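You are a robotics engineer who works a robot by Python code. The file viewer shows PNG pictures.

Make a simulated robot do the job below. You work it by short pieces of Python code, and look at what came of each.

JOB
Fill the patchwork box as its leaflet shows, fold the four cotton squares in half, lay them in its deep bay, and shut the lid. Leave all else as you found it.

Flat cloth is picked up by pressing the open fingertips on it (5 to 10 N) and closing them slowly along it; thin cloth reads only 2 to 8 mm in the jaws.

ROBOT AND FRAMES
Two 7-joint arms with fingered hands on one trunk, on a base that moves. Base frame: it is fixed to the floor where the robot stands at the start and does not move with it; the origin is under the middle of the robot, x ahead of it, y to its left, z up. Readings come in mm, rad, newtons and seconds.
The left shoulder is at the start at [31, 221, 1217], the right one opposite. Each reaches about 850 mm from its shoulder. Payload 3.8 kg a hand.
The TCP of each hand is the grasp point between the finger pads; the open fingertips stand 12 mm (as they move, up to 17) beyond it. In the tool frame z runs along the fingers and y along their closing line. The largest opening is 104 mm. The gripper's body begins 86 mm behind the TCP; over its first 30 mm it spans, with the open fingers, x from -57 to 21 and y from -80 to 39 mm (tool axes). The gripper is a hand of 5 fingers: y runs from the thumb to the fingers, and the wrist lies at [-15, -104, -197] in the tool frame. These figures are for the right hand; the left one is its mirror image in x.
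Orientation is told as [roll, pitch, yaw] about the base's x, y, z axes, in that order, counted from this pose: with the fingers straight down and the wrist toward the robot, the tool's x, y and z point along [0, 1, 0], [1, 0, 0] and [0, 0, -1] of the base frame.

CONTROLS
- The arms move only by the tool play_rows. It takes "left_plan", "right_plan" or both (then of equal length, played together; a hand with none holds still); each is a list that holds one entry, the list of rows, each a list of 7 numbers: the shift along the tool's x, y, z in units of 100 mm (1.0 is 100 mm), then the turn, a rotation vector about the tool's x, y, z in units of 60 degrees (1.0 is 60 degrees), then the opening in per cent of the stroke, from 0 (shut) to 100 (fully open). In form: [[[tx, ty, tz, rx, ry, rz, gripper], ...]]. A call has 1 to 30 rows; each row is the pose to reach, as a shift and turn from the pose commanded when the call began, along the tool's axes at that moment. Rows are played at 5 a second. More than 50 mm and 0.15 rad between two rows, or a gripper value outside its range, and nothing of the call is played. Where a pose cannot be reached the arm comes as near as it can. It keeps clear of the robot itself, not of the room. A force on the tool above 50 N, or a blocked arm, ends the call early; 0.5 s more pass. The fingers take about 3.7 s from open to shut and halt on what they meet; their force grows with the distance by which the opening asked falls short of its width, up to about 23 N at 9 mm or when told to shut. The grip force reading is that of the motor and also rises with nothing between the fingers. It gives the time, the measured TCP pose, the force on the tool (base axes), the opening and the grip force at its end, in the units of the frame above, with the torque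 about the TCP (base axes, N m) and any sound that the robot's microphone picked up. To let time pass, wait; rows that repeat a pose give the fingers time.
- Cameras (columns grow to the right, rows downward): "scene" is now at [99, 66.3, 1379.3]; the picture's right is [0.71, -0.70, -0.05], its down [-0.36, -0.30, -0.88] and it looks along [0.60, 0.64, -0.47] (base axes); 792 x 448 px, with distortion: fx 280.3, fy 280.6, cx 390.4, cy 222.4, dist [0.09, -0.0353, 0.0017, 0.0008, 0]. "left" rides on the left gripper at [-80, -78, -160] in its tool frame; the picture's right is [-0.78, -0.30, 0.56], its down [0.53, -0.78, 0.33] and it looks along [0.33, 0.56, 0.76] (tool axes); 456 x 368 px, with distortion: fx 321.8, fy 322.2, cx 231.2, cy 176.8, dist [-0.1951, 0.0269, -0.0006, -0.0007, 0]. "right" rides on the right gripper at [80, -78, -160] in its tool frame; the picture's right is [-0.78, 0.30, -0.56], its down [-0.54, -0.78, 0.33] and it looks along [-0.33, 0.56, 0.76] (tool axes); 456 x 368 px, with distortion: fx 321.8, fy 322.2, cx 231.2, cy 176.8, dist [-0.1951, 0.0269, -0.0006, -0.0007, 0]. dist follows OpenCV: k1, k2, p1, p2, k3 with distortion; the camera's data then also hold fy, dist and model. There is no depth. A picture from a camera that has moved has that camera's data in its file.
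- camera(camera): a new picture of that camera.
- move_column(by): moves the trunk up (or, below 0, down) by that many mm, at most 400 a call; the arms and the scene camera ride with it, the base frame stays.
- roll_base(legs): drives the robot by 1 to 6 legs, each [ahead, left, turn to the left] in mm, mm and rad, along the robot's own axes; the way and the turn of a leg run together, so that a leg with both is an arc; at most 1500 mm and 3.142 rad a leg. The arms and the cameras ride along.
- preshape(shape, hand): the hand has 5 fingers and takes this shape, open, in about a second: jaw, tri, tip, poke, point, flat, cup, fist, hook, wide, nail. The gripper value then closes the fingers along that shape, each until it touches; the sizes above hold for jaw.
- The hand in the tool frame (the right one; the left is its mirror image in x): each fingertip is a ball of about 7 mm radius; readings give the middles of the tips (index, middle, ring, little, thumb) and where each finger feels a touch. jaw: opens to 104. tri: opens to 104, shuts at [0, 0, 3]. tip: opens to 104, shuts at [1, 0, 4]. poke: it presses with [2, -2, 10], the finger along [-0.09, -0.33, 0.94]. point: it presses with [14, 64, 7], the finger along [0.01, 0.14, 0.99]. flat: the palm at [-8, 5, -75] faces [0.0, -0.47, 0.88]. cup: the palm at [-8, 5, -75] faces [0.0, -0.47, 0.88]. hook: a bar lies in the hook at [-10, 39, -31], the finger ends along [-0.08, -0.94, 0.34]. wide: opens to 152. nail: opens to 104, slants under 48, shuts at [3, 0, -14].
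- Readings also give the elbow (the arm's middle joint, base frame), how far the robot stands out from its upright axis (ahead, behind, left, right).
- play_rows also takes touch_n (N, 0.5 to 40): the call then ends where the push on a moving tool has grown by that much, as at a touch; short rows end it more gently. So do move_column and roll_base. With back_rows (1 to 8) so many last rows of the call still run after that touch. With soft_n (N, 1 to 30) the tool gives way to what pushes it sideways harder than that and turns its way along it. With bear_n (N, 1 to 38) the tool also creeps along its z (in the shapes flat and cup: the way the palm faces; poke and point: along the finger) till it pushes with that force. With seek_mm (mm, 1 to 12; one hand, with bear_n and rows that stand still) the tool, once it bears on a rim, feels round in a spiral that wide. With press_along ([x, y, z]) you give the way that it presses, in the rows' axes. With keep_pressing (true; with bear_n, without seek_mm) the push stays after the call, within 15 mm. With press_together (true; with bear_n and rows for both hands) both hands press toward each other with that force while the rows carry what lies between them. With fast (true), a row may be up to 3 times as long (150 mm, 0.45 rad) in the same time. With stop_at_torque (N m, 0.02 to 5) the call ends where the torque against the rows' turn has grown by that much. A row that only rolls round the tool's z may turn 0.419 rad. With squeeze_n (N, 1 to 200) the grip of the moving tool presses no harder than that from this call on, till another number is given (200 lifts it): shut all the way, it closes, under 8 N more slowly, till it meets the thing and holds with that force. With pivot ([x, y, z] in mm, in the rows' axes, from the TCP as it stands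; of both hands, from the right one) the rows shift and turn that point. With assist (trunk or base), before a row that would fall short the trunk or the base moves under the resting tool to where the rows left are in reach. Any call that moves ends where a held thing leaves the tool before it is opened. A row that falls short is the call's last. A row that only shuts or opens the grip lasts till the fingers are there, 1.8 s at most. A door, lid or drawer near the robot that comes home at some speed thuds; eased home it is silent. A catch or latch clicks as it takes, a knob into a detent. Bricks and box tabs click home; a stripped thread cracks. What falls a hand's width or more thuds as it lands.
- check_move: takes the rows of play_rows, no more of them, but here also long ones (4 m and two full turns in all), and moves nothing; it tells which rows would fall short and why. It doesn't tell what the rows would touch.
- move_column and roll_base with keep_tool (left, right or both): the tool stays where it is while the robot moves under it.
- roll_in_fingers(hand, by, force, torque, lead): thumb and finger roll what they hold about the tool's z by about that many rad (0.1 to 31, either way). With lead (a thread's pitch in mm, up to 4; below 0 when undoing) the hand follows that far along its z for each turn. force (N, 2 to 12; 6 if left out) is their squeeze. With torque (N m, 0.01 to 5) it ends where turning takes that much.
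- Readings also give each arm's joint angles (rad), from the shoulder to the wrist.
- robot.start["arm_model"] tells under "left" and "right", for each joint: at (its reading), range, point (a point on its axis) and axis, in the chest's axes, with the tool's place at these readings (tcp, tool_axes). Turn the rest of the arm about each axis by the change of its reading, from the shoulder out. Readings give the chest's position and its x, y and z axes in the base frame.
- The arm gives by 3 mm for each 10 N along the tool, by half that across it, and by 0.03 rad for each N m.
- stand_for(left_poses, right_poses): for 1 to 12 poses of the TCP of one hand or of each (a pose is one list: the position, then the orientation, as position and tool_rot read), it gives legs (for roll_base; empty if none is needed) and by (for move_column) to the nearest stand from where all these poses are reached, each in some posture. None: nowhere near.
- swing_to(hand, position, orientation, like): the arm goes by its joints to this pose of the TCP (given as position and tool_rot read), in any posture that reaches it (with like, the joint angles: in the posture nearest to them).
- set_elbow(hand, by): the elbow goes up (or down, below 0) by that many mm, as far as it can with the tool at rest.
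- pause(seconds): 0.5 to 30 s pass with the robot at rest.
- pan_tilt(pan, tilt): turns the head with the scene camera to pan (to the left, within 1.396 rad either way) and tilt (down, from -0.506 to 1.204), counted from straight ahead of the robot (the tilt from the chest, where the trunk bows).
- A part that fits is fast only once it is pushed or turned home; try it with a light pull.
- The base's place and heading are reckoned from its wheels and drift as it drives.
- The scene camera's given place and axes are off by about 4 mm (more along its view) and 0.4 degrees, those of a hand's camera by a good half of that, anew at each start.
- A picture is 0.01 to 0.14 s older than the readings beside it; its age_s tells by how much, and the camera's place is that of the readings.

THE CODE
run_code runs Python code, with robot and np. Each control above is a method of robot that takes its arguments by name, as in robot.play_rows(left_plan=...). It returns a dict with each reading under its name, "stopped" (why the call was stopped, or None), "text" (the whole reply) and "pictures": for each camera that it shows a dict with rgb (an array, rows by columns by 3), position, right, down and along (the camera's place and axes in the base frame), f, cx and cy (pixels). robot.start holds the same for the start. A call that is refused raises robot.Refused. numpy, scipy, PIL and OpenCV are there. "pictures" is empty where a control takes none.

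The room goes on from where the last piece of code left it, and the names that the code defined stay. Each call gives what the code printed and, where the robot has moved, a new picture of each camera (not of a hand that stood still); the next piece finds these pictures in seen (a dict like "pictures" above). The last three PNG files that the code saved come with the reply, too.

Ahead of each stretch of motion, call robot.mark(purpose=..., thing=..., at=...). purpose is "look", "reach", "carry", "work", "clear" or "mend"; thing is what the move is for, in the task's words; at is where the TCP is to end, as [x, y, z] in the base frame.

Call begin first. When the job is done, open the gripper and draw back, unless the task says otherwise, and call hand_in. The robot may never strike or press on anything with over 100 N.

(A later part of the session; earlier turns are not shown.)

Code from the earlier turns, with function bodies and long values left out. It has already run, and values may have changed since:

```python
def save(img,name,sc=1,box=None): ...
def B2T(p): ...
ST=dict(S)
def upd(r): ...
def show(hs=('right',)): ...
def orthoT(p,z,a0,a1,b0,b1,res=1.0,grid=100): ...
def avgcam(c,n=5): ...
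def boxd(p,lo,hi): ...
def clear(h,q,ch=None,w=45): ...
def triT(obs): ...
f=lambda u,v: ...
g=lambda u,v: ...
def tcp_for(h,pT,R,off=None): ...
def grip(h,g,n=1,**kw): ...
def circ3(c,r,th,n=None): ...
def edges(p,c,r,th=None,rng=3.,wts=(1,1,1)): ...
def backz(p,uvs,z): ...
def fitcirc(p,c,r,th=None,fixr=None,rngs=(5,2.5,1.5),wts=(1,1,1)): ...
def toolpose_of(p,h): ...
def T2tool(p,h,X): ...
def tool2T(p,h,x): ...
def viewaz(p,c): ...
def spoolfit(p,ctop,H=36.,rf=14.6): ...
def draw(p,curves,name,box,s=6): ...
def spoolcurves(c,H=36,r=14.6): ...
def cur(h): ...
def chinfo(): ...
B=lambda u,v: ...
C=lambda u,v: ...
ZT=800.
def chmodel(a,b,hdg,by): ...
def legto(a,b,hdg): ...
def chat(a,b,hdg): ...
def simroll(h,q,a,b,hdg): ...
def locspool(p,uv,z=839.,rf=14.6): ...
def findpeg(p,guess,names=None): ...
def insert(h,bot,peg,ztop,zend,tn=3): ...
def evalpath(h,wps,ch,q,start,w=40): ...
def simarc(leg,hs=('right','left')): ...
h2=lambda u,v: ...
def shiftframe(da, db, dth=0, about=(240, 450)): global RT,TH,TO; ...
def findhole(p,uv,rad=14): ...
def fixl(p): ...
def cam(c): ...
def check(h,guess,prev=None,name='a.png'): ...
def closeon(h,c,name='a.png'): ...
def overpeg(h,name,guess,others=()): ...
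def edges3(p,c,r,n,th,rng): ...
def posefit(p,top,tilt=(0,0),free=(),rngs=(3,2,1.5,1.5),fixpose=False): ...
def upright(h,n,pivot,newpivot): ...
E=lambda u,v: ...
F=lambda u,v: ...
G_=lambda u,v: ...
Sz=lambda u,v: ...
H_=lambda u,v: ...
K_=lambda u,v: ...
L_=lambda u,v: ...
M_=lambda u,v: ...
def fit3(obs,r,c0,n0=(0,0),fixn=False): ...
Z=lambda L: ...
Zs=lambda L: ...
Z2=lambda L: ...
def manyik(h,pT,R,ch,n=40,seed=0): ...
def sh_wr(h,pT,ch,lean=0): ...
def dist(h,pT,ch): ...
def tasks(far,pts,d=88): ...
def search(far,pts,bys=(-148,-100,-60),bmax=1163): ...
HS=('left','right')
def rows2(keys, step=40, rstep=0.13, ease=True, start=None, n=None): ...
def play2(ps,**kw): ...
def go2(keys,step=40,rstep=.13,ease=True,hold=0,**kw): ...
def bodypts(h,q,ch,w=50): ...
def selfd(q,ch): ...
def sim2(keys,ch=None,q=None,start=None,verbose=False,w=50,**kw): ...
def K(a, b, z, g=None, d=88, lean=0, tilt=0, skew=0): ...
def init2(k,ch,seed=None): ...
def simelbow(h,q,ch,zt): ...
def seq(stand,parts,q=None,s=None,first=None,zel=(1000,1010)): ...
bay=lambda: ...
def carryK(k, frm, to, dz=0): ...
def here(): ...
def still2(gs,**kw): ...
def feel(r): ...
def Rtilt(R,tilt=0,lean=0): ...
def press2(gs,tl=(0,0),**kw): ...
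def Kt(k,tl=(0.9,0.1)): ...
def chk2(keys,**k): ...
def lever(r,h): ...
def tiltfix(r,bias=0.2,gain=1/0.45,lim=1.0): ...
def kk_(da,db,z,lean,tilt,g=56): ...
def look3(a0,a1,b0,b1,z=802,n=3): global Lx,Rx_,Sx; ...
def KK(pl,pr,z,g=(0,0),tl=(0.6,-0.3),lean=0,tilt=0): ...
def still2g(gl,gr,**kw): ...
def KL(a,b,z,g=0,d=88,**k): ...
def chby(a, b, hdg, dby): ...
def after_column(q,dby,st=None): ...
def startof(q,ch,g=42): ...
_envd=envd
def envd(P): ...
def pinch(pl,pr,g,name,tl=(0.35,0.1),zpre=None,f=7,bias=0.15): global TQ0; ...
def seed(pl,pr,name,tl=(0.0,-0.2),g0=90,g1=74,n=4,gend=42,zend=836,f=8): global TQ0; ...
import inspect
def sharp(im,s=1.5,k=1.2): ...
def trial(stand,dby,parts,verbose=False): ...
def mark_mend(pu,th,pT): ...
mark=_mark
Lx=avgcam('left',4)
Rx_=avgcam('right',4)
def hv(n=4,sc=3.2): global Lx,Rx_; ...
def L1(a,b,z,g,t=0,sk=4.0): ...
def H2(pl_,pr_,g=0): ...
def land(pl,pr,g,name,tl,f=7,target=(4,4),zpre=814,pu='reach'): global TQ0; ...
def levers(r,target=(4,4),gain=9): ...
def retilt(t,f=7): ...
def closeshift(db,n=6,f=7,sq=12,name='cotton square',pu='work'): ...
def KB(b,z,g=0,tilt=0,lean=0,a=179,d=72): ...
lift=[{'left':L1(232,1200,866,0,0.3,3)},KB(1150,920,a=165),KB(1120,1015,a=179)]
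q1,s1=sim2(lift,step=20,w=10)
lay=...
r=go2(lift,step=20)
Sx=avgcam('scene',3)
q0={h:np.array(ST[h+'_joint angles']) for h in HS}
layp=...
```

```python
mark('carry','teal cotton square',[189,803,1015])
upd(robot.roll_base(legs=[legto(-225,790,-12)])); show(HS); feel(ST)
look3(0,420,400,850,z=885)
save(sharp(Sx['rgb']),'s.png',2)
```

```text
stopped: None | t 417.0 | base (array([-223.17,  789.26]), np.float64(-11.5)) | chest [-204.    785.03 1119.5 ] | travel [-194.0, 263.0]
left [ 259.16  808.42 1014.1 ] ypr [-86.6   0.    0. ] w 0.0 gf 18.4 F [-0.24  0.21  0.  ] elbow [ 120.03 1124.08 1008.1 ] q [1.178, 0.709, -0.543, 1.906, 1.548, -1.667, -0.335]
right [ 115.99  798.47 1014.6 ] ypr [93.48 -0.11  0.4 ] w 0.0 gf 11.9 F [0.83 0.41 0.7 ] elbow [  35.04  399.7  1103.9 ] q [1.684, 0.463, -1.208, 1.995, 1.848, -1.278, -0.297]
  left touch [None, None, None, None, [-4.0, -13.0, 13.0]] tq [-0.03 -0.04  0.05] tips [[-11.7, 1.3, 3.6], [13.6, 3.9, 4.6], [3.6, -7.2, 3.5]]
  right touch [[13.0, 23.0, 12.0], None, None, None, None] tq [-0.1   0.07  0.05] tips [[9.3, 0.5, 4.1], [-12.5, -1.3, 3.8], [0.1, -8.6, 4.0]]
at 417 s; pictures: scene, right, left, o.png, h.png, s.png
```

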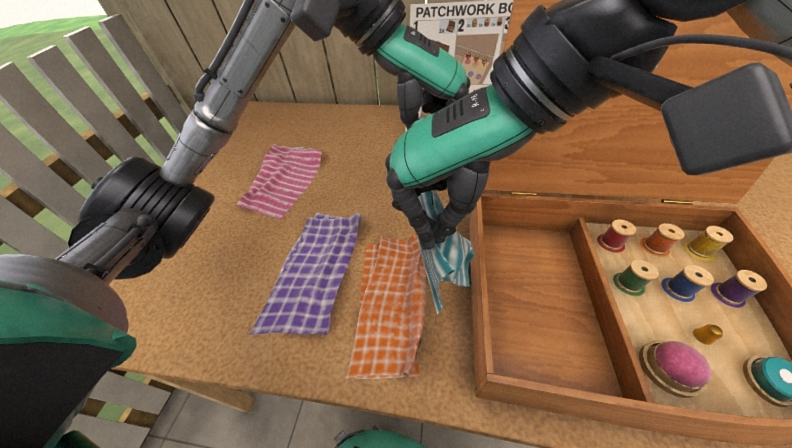

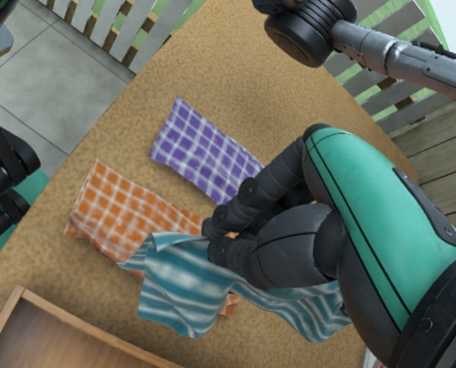

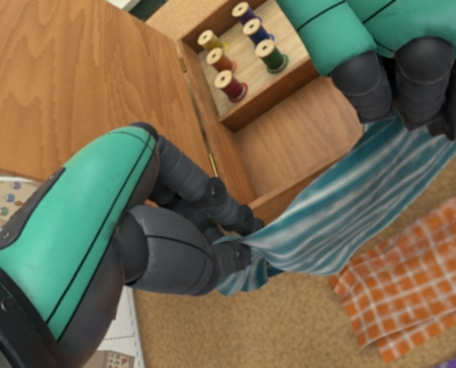

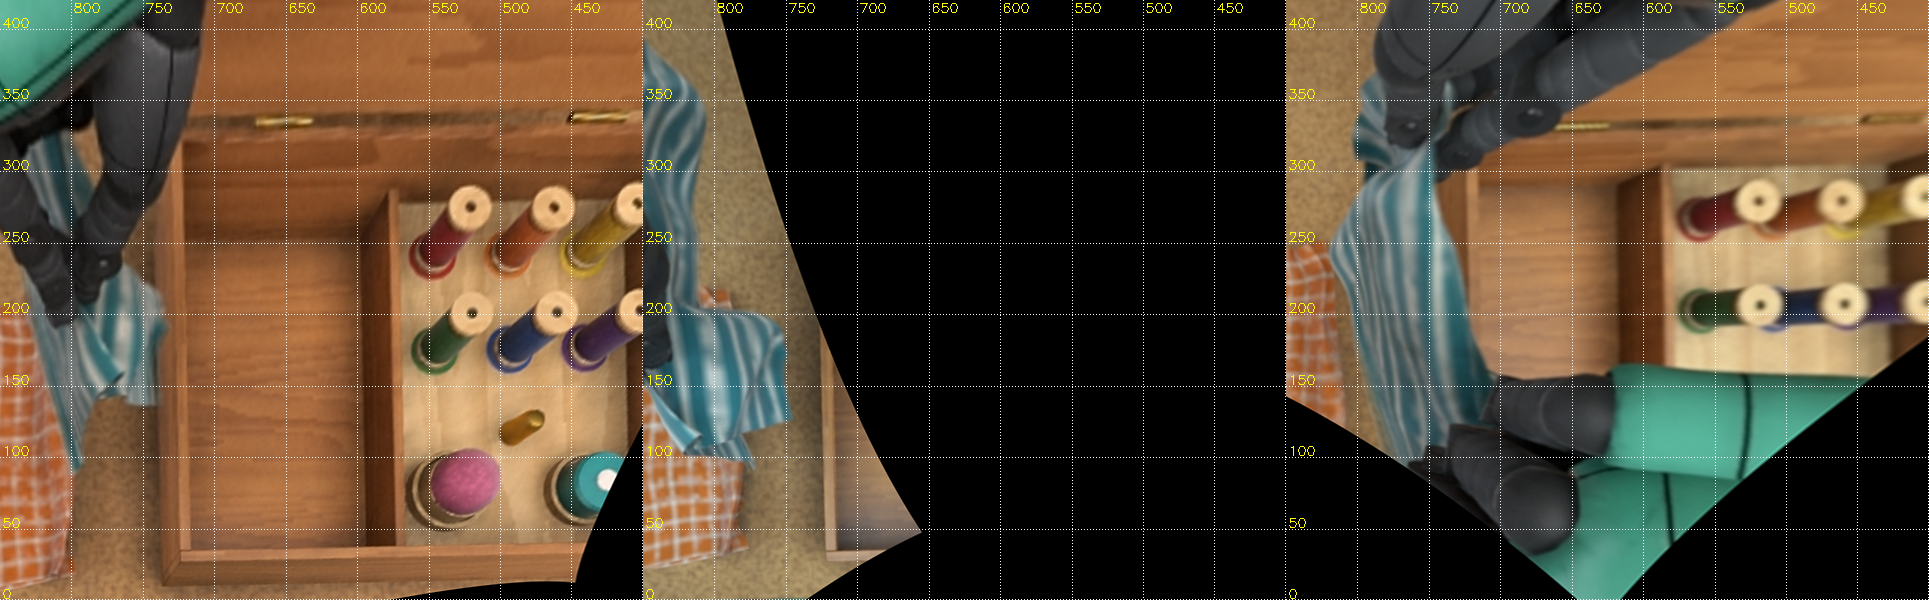

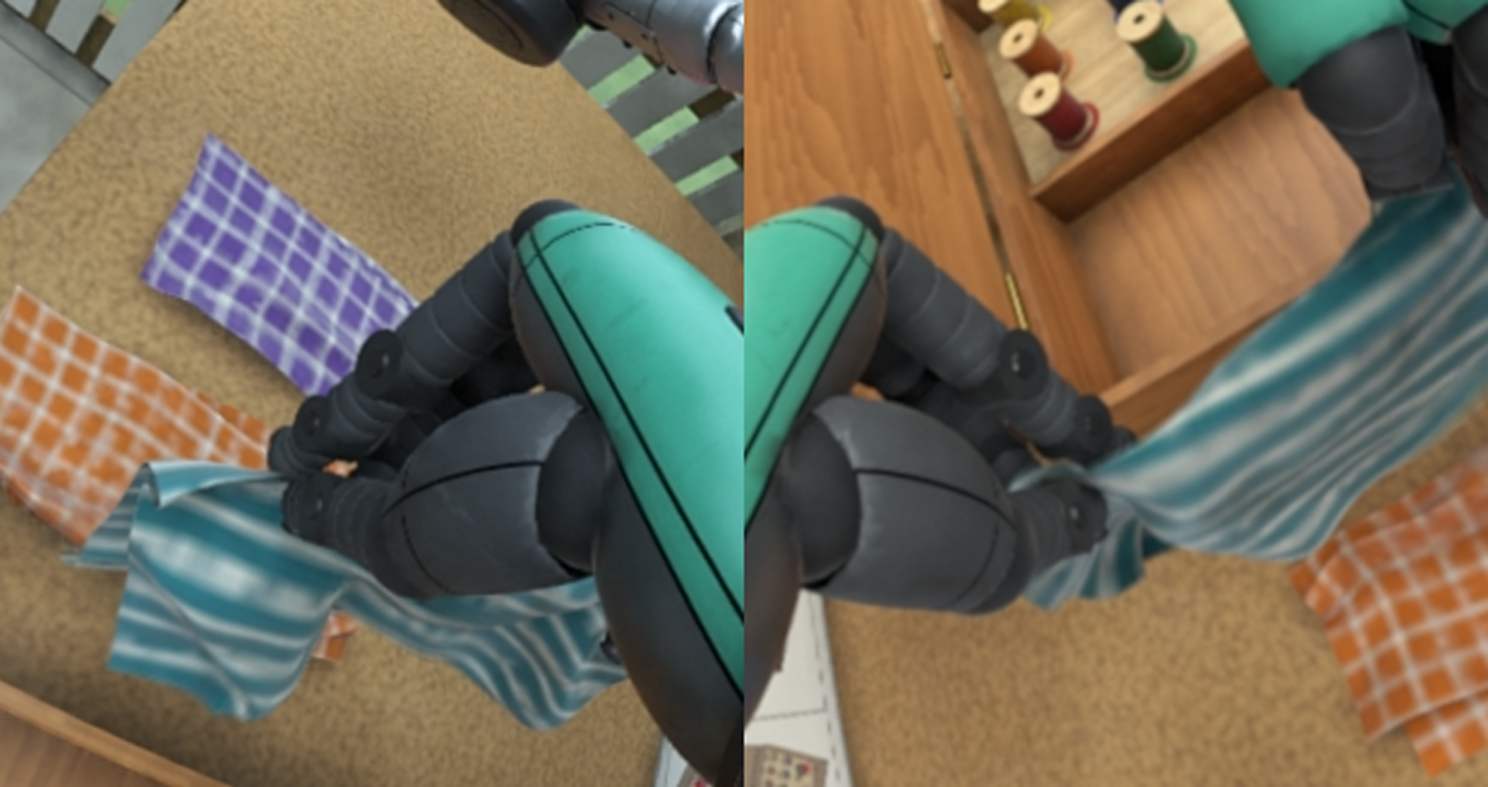

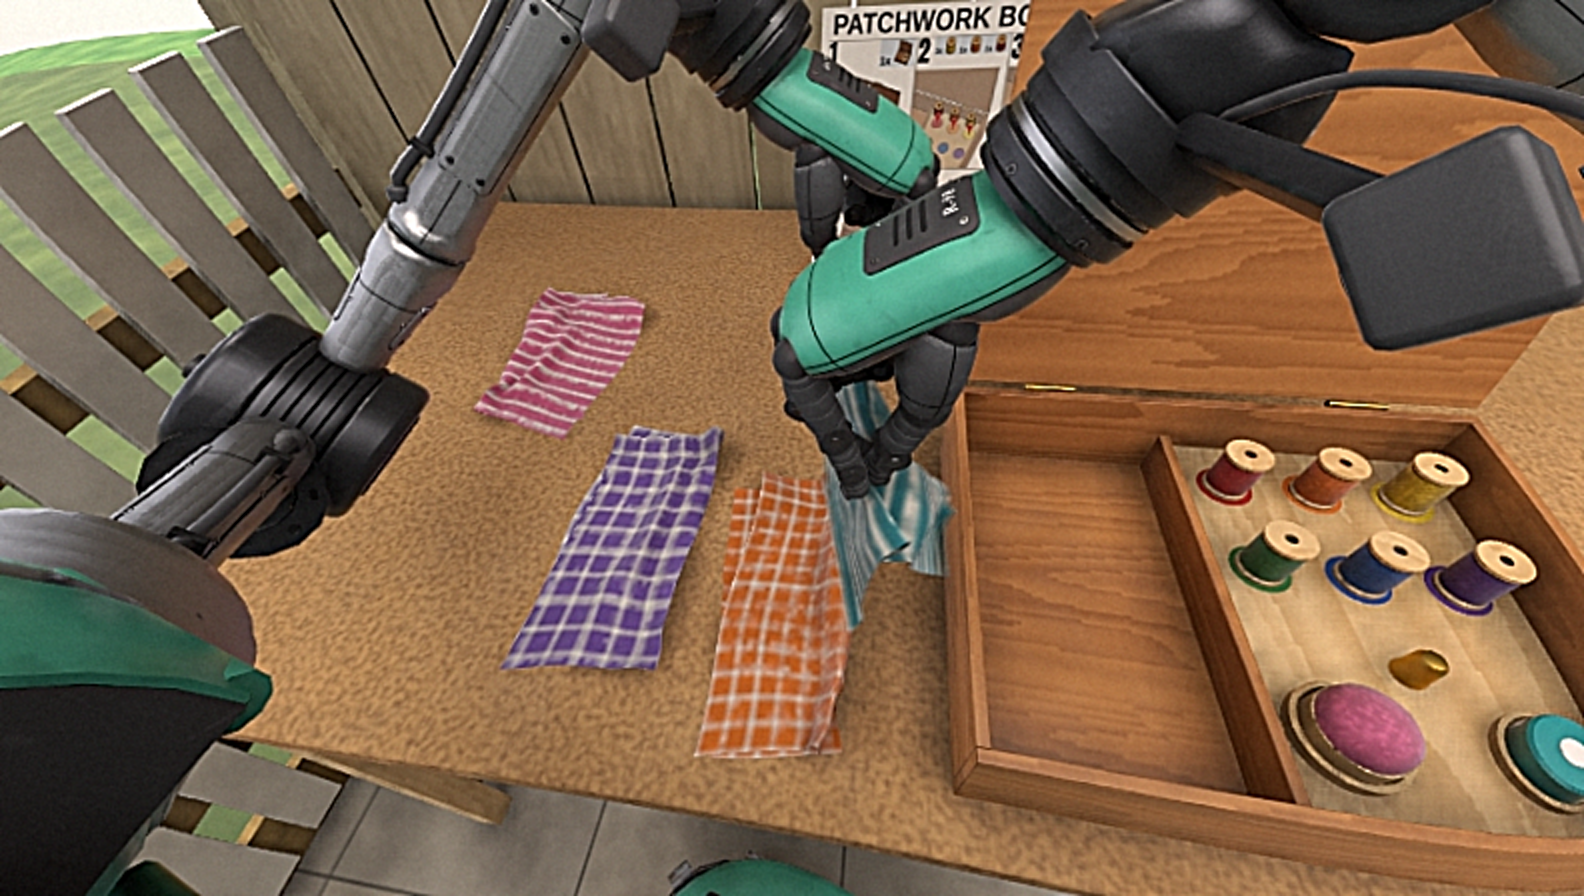

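```python
save(np.hstack([sharp(orthoT(p_,z,20,340,500,740,0.5,20),2) for z in (850,808) for p_ in (Sx,Lx)]),'o.png')
print(B2T(Sx['position']),B2T(Lx['position']))
```

```text
[ -65.86  790.06 1242.  ] [ 173.29  877.54 1174.16]
at 417 s; pictures: o.png
```

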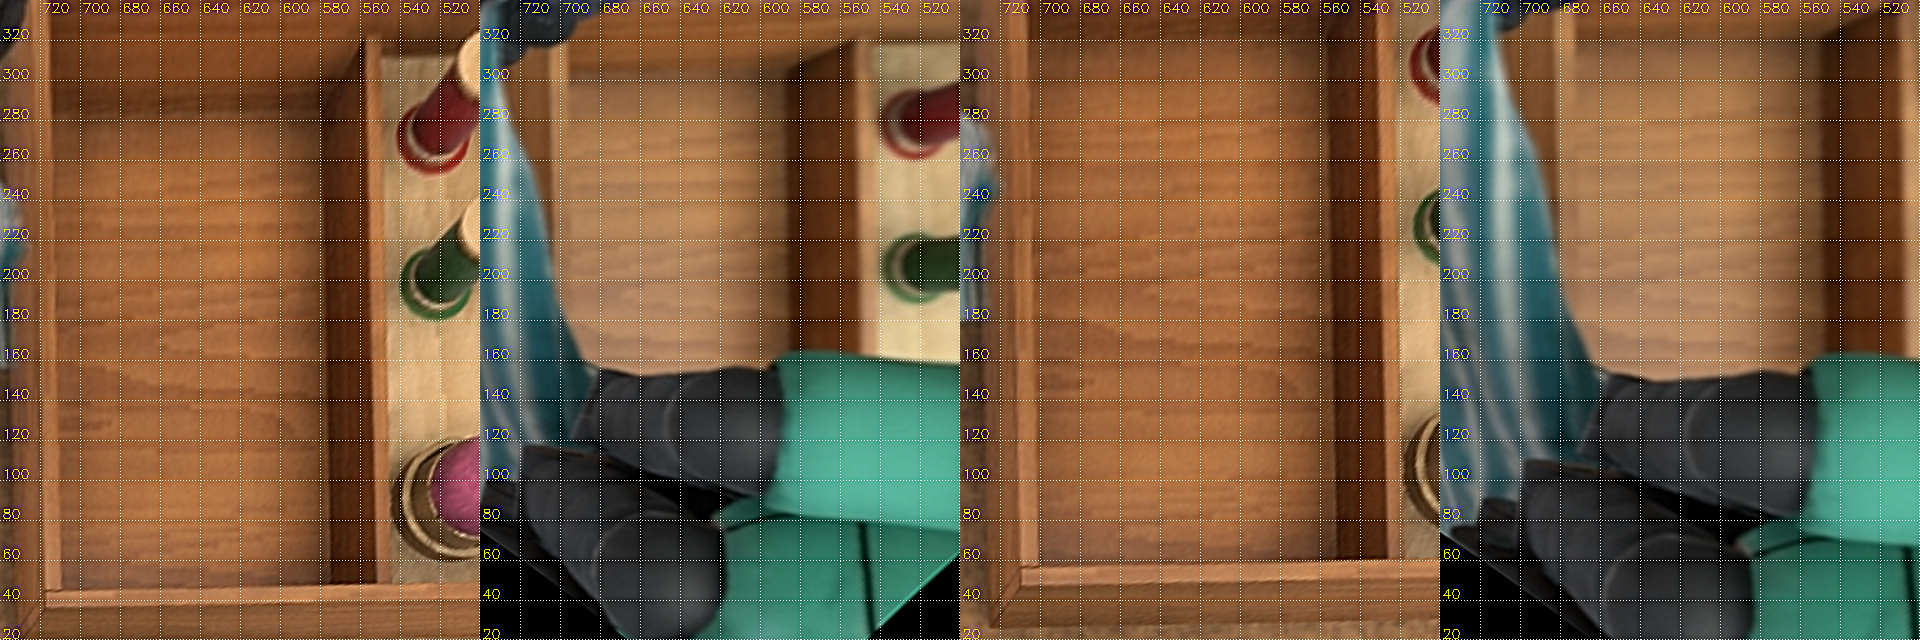

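```python
def envd(P):
    o=_envd(P); o['fence']=o['fence']+80
    o['tray']=np.min([boxd(np.atleast_2d(P),[36,353,ZT],[319,551,851]),boxd(np.atleast_2d(P),[60,360,ZT],[310,527,878])],0); return o
def KB(b,z,g=0,tilt=0,lean=0,a=177,d=72): return KK((a+d,b),(a-d,b),z,g,(0,0),lean=lean,tilt=tilt)
over=[KB(700,1015),KB(605,1005,tilt=-4),KB(582,975,tilt=-6)]
down=[KB(579,935,tilt=-9),KB(618,888,tilt=-16),KB(659,837,tilt=-24),KB(675,829,tilt=-25)]
q,s=sim2(over,w=5); q2,s2=sim2(down,None,q,s,w=5); q3,s3=sim2([KB(675,829,20,tilt=-25)],None,q2,s2,w=21)
q,s=sim2([KB(665,860,20,tilt=-20),KB(660,930,28,tilt=-8)],None,q3,s3,w=24)
chk2(over+down)
```

```text
left {'e': 0, 'arm': (60, 'lid'), 'hand': (45, 'lid', 14), 'q4': [1.42, 1.89], 'q6': 1.66, 'dq': 0.11, 'el': [158.0, 941.0, 1037.0]} [1.43, 0.1, -0.94, 1.42, 1.25, -1.55, -0.24]
   right {'e': 0, 'arm': (144, 'box'), 'hand': (97, 'tray', 2), 'q4': [2.03, 2.17], 'q6': 1.36, 'dq': 0.14, 'el': [-144.0, 277.0, 1081.0]} [1.37, 1.21, -1.01, 2.14, 2.14, -1.32, -0.88]
   self [67 43 85] rows 8
   left {'e': 0, 'arm': (35, 'lid'), 'hand': (14, 'box', 14), 'q4': [1.38, 1.49], 'q6': 1.6, 'dq': 0.06, 'el': [147.0, 988.0, 991.0]} [1.28, 0.26, -1.15, 1.49, 1.14, -1.6, -0.28]
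   right {'e': 0, 'arm': (21, 'tray'), 'hand': (11, 'box', 5), 'q4': [2.07, 2.15], 'q6': 1.28, 'dq': 0.11, 'el': [-137.0, 296.0, 1008.0]} [0.99, 1.07, -1.18, 2.07, 2.13, -0.88, -1.27]
   self [ 68  41 134] rows 6
   left {'e': 0, 'arm': (35, 'lid'), 'hand': (999,), 'q4': [1.49, 1.49], 'q6': 1.6, 'dq': 0, 'el': [147.0, 988.0, 991.0]} [1.28, 0.26, -1.15, 1.49, 1.14, -1.6, -0.28]
   right {'e': 0, 'arm': (21, 'tray'), 'hand': (7, 'box', 3), 'q4': [2.07, 2.07], 'q6': 0.88, 'dq': 0, 'el': [-137.0, 296.0, 1008.0]} [0.99, 1.07, -1.18, 2.07, 2.13, -0.88, -1.27]
   self [ 68  58 134] rows 1
   left {'e': 0, 'arm': (38, 'lid'), 'hand': (19, 'box', 10), 'q4': [1.52, 1.66], 'q6': 1.59, 'dq': 0.07, 'el': [152.0, 1014.0, 1004.0]} [1.3, 0.34, -0.94, 1.66, 1.28, -1.55, -0.26]
   right {'e': 0, 'arm': (43, 'tray'), 'hand': (11, 'box', 3), 'q4': [2.11, 2.21], 'q6': 1.13, 'dq': 0.19, 'el': [-103.0, 293.0, 1059.0]} [1.35, 1.05, -1.15, 2.21, 1.96, -1.13, -0.74]
   self [ 68  59 132] rows 4
12 every row is in reach
left fingertips at the last pose, as now bent (base frame): [[346.0, 731.0, 825.0], [370.0, 738.0, 824.0], [389.0, 722.0, 890.0], [400.0, 726.0, 895.0], [356.0, 743.0, 830.0]]
right fingertips at the last pose, as now bent (base frame): [[215.0, 677.0, 826.0], [236.0, 684.0, 825.0], [260.0, 658.0, 887.0], [272.0, 661.0, 891.0], [227.0, 673.0, 822.0]]
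at 419 s; pictures: scene
```

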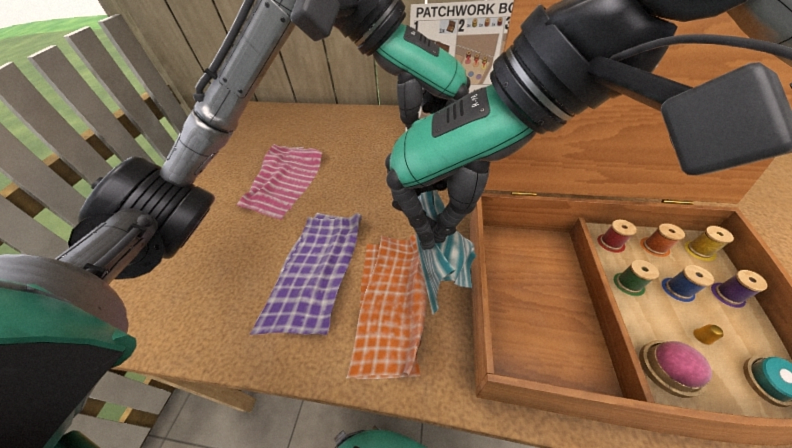

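```python
def KB(b,z,g=0,tilt=0,lean=0,a=175,d=72): return KK((a+d,b),(a-d,b),z,g,(0,0),lean=lean,tilt=tilt)
over=[KB(700,1018),KB(608,1008,tilt=-4),KB(584,975,tilt=-6)]
mark('carry','teal cotton square',[175,673,829])
r=go2(over,step=30); show(HS); feel(r); hv()
Sx=avgcam('scene',3); save(sharp(Sx['rgb']),'s.png',4,(440,160,760,430))
```

```text
stopped: None | t 421.8 | base (array([-223.23,  789.39]), np.float64(-11.5)) | chest [-204.02  783.2  1119.1 ] | travel [-194.0, 263.0]
left [246.17 581.78 974.7 ] ypr [-89.98   6.13   0.11] w 0.0 gf 17.8 F [-0.52 -0.21  0.  ] elbow [ 158.37  940.29 1035.1 ] q [1.426, 0.106, -0.935, 1.433, 1.243, -1.553, -0.232]
right [103.58 582.67 975.2 ] ypr [89.82 -5.96  0.11] w 0.0 gf 12.2 F [0.66 0.26 0.4 ] elbow [-142.7   275.04 1078.9 ] q [1.365, 1.203, -0.993, 2.152, 2.138, -1.323, -0.86]
  left touch [] tq [ 0.02 -0.07  0.03] tips [[-11.7, 1.3, 3.6], [13.6, 3.9, 4.6], [3.6, -7.2, 3.5]]
  right touch [] tq [-0.08  0.07  0.05] tips [[9.3, 0.5, 4.1], [-12.5, -1.3, 3.8], [0.1, -8.6, 4.0]]
at 422 s; pictures: scene, right, left, h.png, s.png
```

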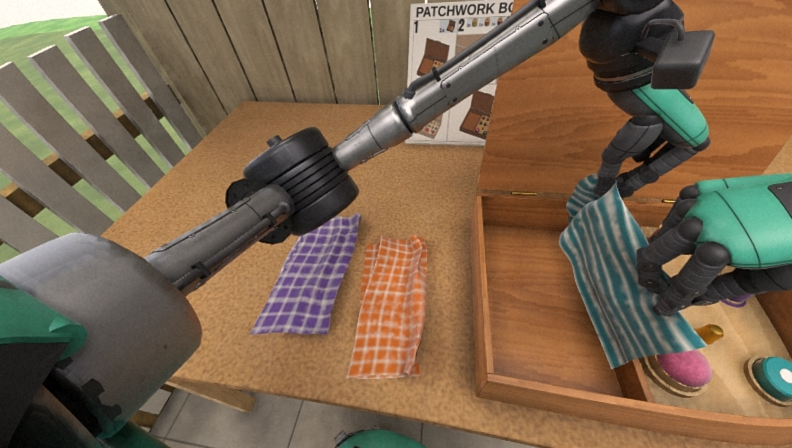

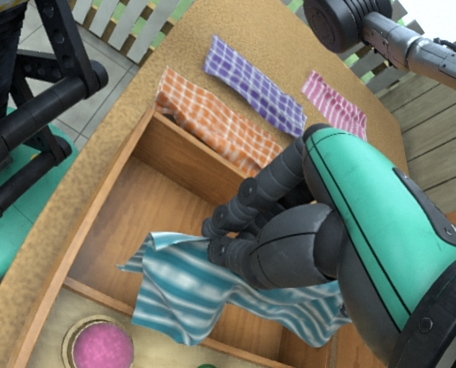

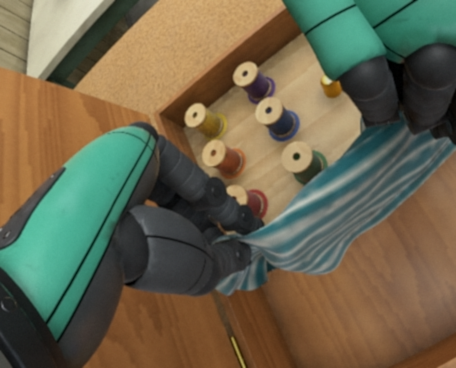

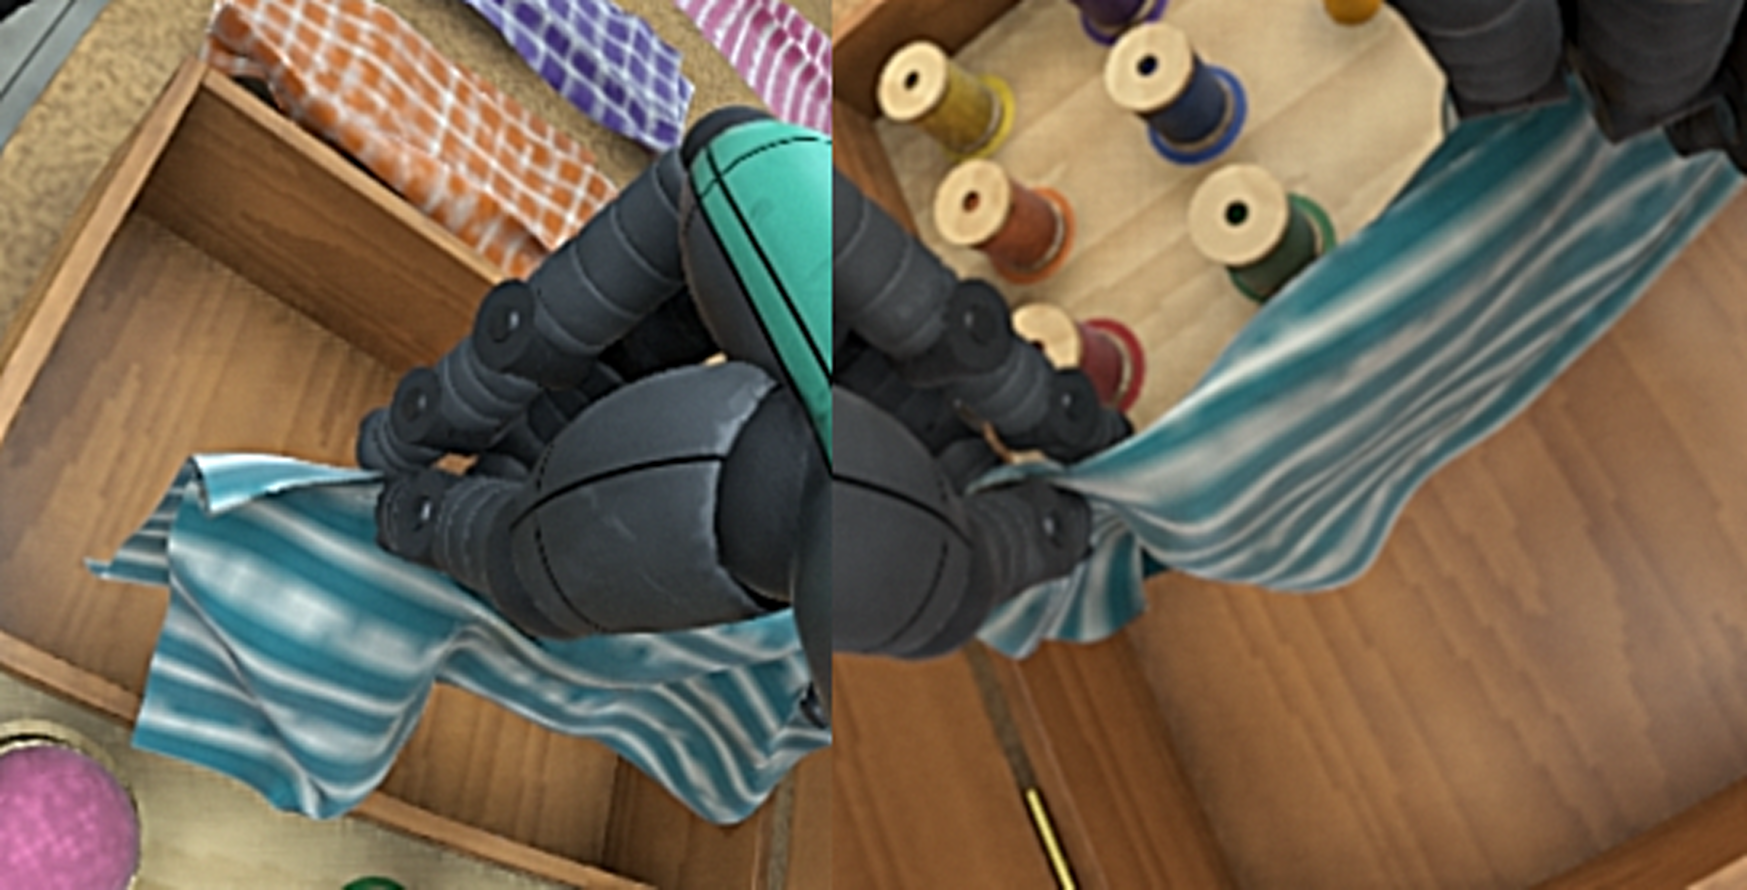

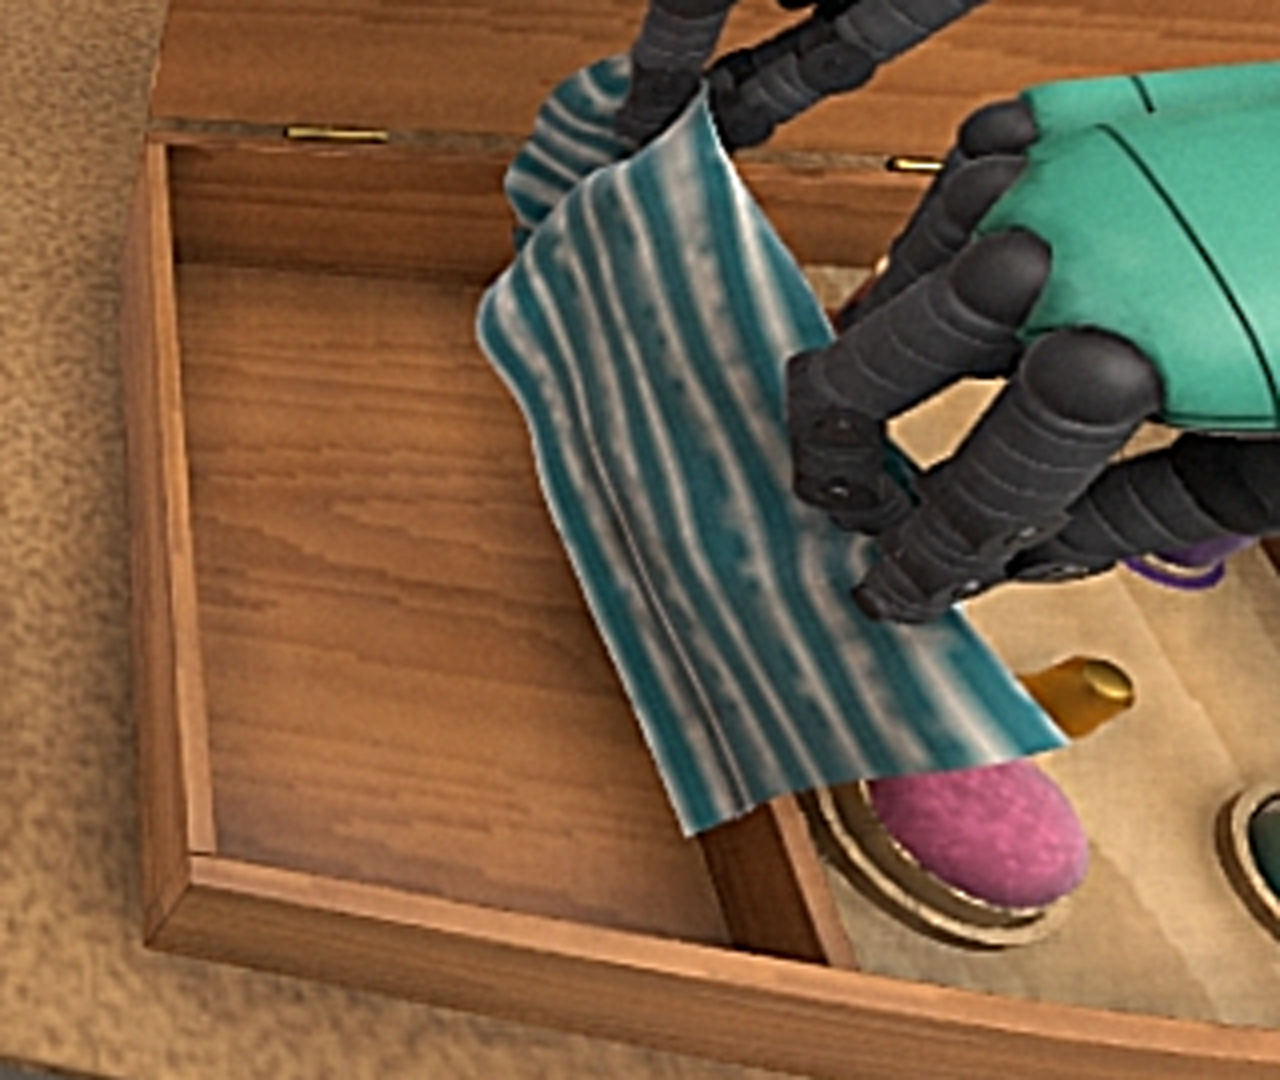

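```python
down=[KB(575,932,tilt=-9),KB(616,886,tilt=-15),KB(658,837,tilt=-21),KB(673,829,tilt=-22)]
q,s=sim2(down,w=5,step=18)
r=go2(down,step=18); show(HS); feel(r); hv()
Sx=avgcam('scene',3); save(sharp(Sx['rgb']),'s.png',4,(440,160,760,430))
```

```text
left {'e': 0, 'arm': (37, 'lid'), 'hand': (21, 'box', 10), 'q4': [1.39, 1.54], 'q6': 1.57, 'dq': 0.03, 'el': [144.0, 996.0, 985.0]} [1.25, 0.29, -1.12, 1.54, 1.14, -1.57, -0.28]
   right {'e': 0, 'arm': (28, 'tray'), 'hand': (11, 'box', 6), 'q4': [2.1, 2.15], 'q6': 1.31, 'dq': 0.06, 'el': [-135.0, 295.0, 1009.0]} [1.01, 1.07, -1.18, 2.1, 2.05, -0.89, -1.18]
   self [ 67  40 133] rows 12
stopped: None | t 424.9 | base (array([-223.23,  789.39]), np.float64(-11.5)) | chest [-204.21  783.27 1119.2 ] | travel [-194.0, 263.0]
left [246.85 672.96 828.6 ] ypr [-89.98  22.    -0.11] w 0.0 gf 17.9 F [-1.47 -0.9  -0.2 ] elbow [144.37 997.4  986.  ] q [1.251, 0.295, -1.121, 1.538, 1.147, -1.564, -0.284]
right [102.8  673.49 829.4 ] ypr [ 90.39 -22.23  -0.17] w 0.0 gf 12.4 F [ 0.81 -0.13  0.4 ] elbow [-135.32  294.72 1008.9 ] q [1.005, 1.068, -1.182, 2.098, 2.058, -0.89, -1.187]
  left touch [] tq [ 0.13 -0.22  0.02] tips [[-11.7, 1.3, 3.6], [13.6, 3.9, 4.6], [3.6, -7.2, 3.5]]
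  right touch [] tq [-0.03  0.06  0.07] tips [[9.3, 0.5, 4.1], [-12.5, -1.3, 3.8], [0.1, -8.6, 4.0]]
at 425 s; pictures: scene, right, left, h.png, s.png
```

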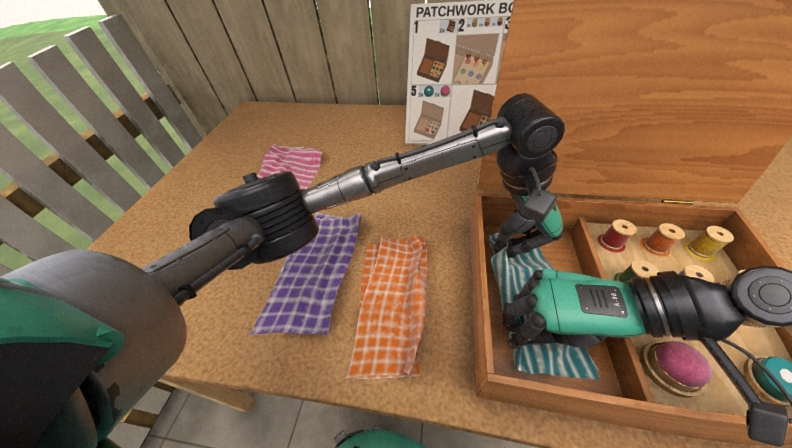

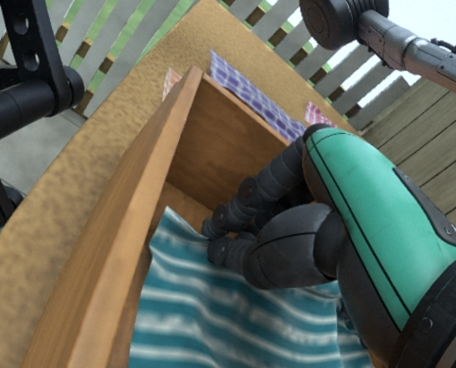

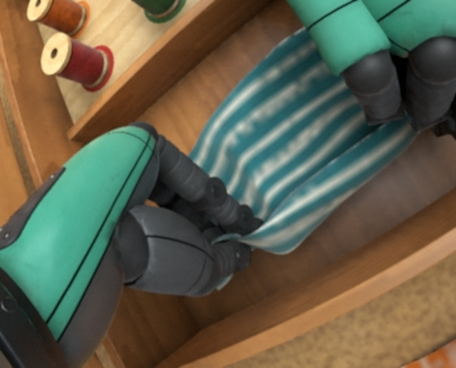

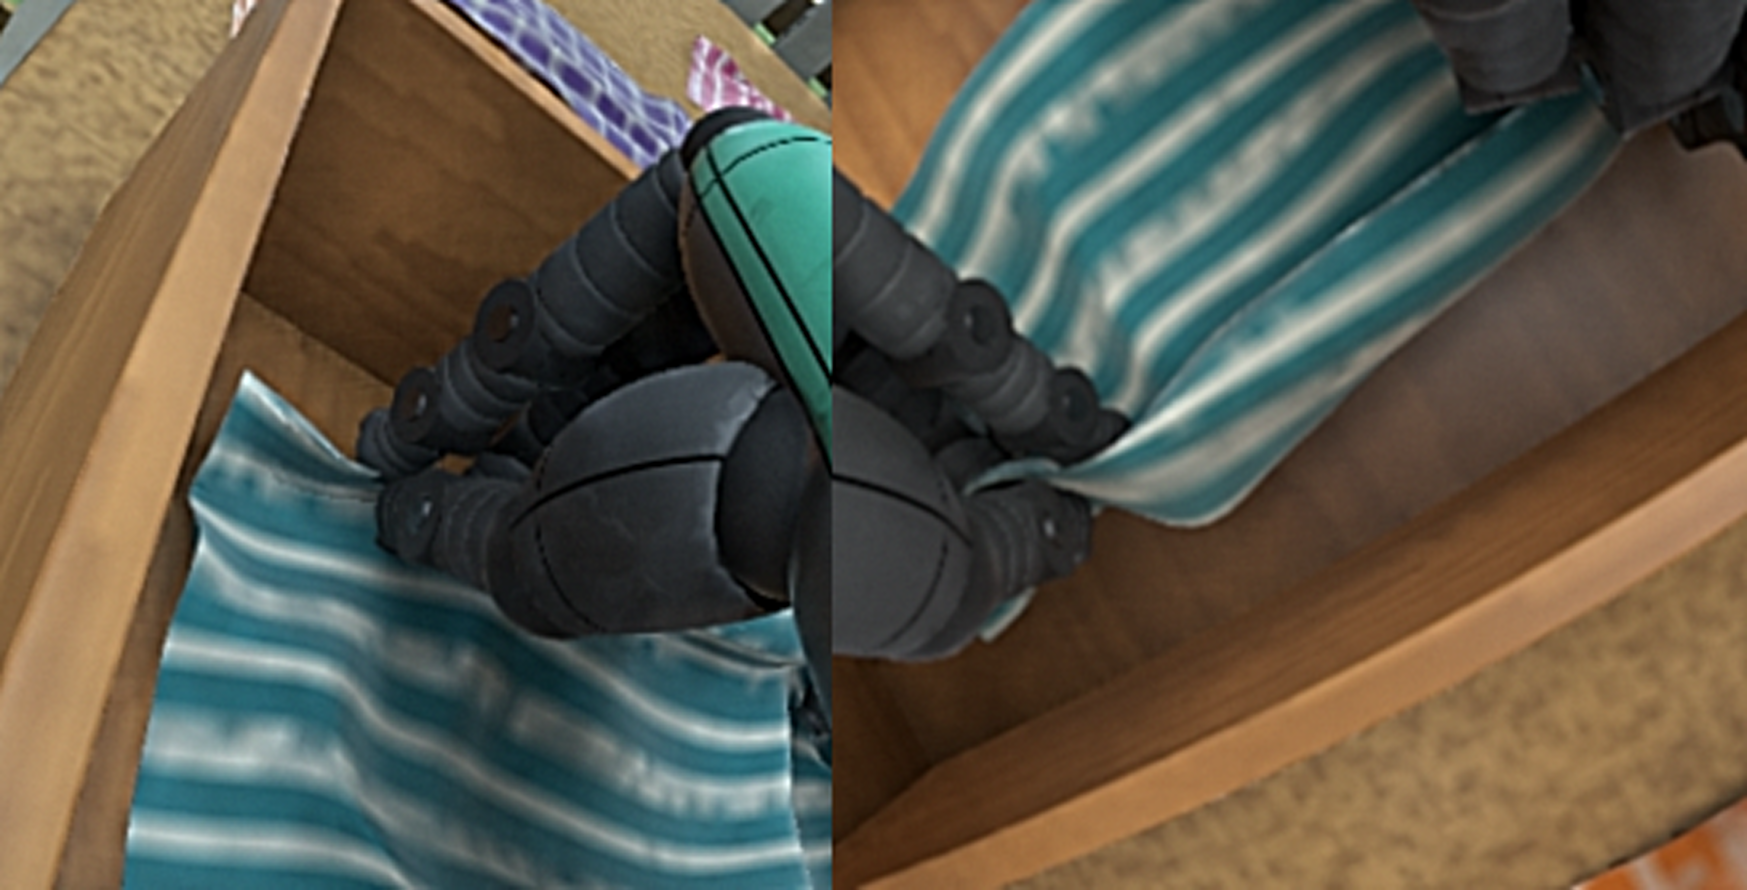

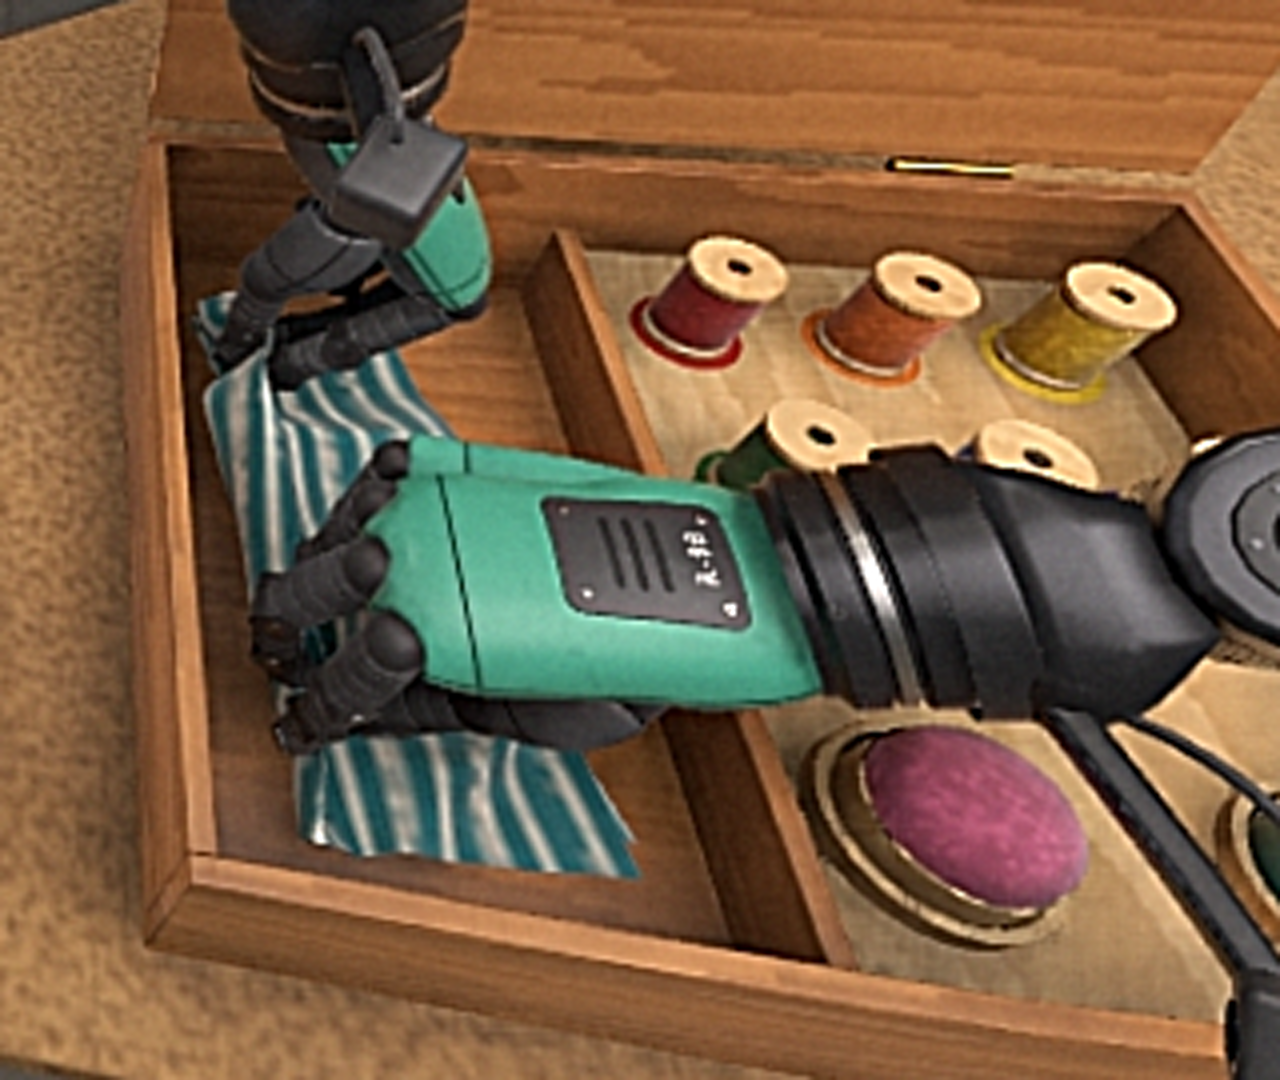

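```python
mark('clear','teal cotton square',[160,760,935])
r=still2([20])
keys=[KB(667,850,20,tilt=-20),KB(668,915,28,tilt=-10),KB(715,945,31,tilt=-3,a=168,d=76),KB(790,925,31,a=150,d=80)]
q,s=sim2(keys,w=28,step=30)
r=go2(keys,step=30); show(HS)
look3(0,340,540,1090,z=808)
save(sharp(Sx['rgb']),'s.png',4,(440,160,760,430))
```

```text
left {'e': 0, 'arm': (40, 'lid'), 'hand': (19, 'box', 2), 'q4': [1.55, 2.03], 'q6': 1.57, 'dq': 0.1, 'el': [90.0, 1150.0, 983.0]} [1.0, 0.81, -0.67, 2.03, 1.49, -1.45, -0.4]
   right {'e': 0, 'arm': (44, 'tray'), 'hand': (9, 'box', 4), 'q4': [2.12, 2.26], 'q6': 1.17, 'dq': 0.16, 'el': [8.0, 372.0, 1057.0]} [1.51, 0.59, -1.33, 2.25, 1.58, -1.14, -0.16]
   self [68 61 62] rows 9
stopped: None | t 428.6 | base (array([-223.23,  789.39]), np.float64(-11.5)) | chest [-204.02  783.2  1118.9 ] | travel [-194.0, 263.0]
left [230.21 790.4  925.1 ] ypr [-89.98   0.23  -0.11] w 31.5 gf 0.0 F [-0.09  0.04  0.1 ] elbow [  90.59 1147.11  980.  ] q [0.997, 0.796, -0.654, 2.03, 1.489, -1.464, -0.401]
right [ 70.31 790.16 924.6 ] ypr [89.99  0.11  0.11] w 32.1 gf 0.1 F [ 0.63 -0.05  0.4 ] elbow [   9.49  372.52 1059.9 ] q [1.524, 0.586, -1.337, 2.248, 1.583, -1.134, -0.157]
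at 429 s; pictures: scene, right, left, h.png, s.png
```

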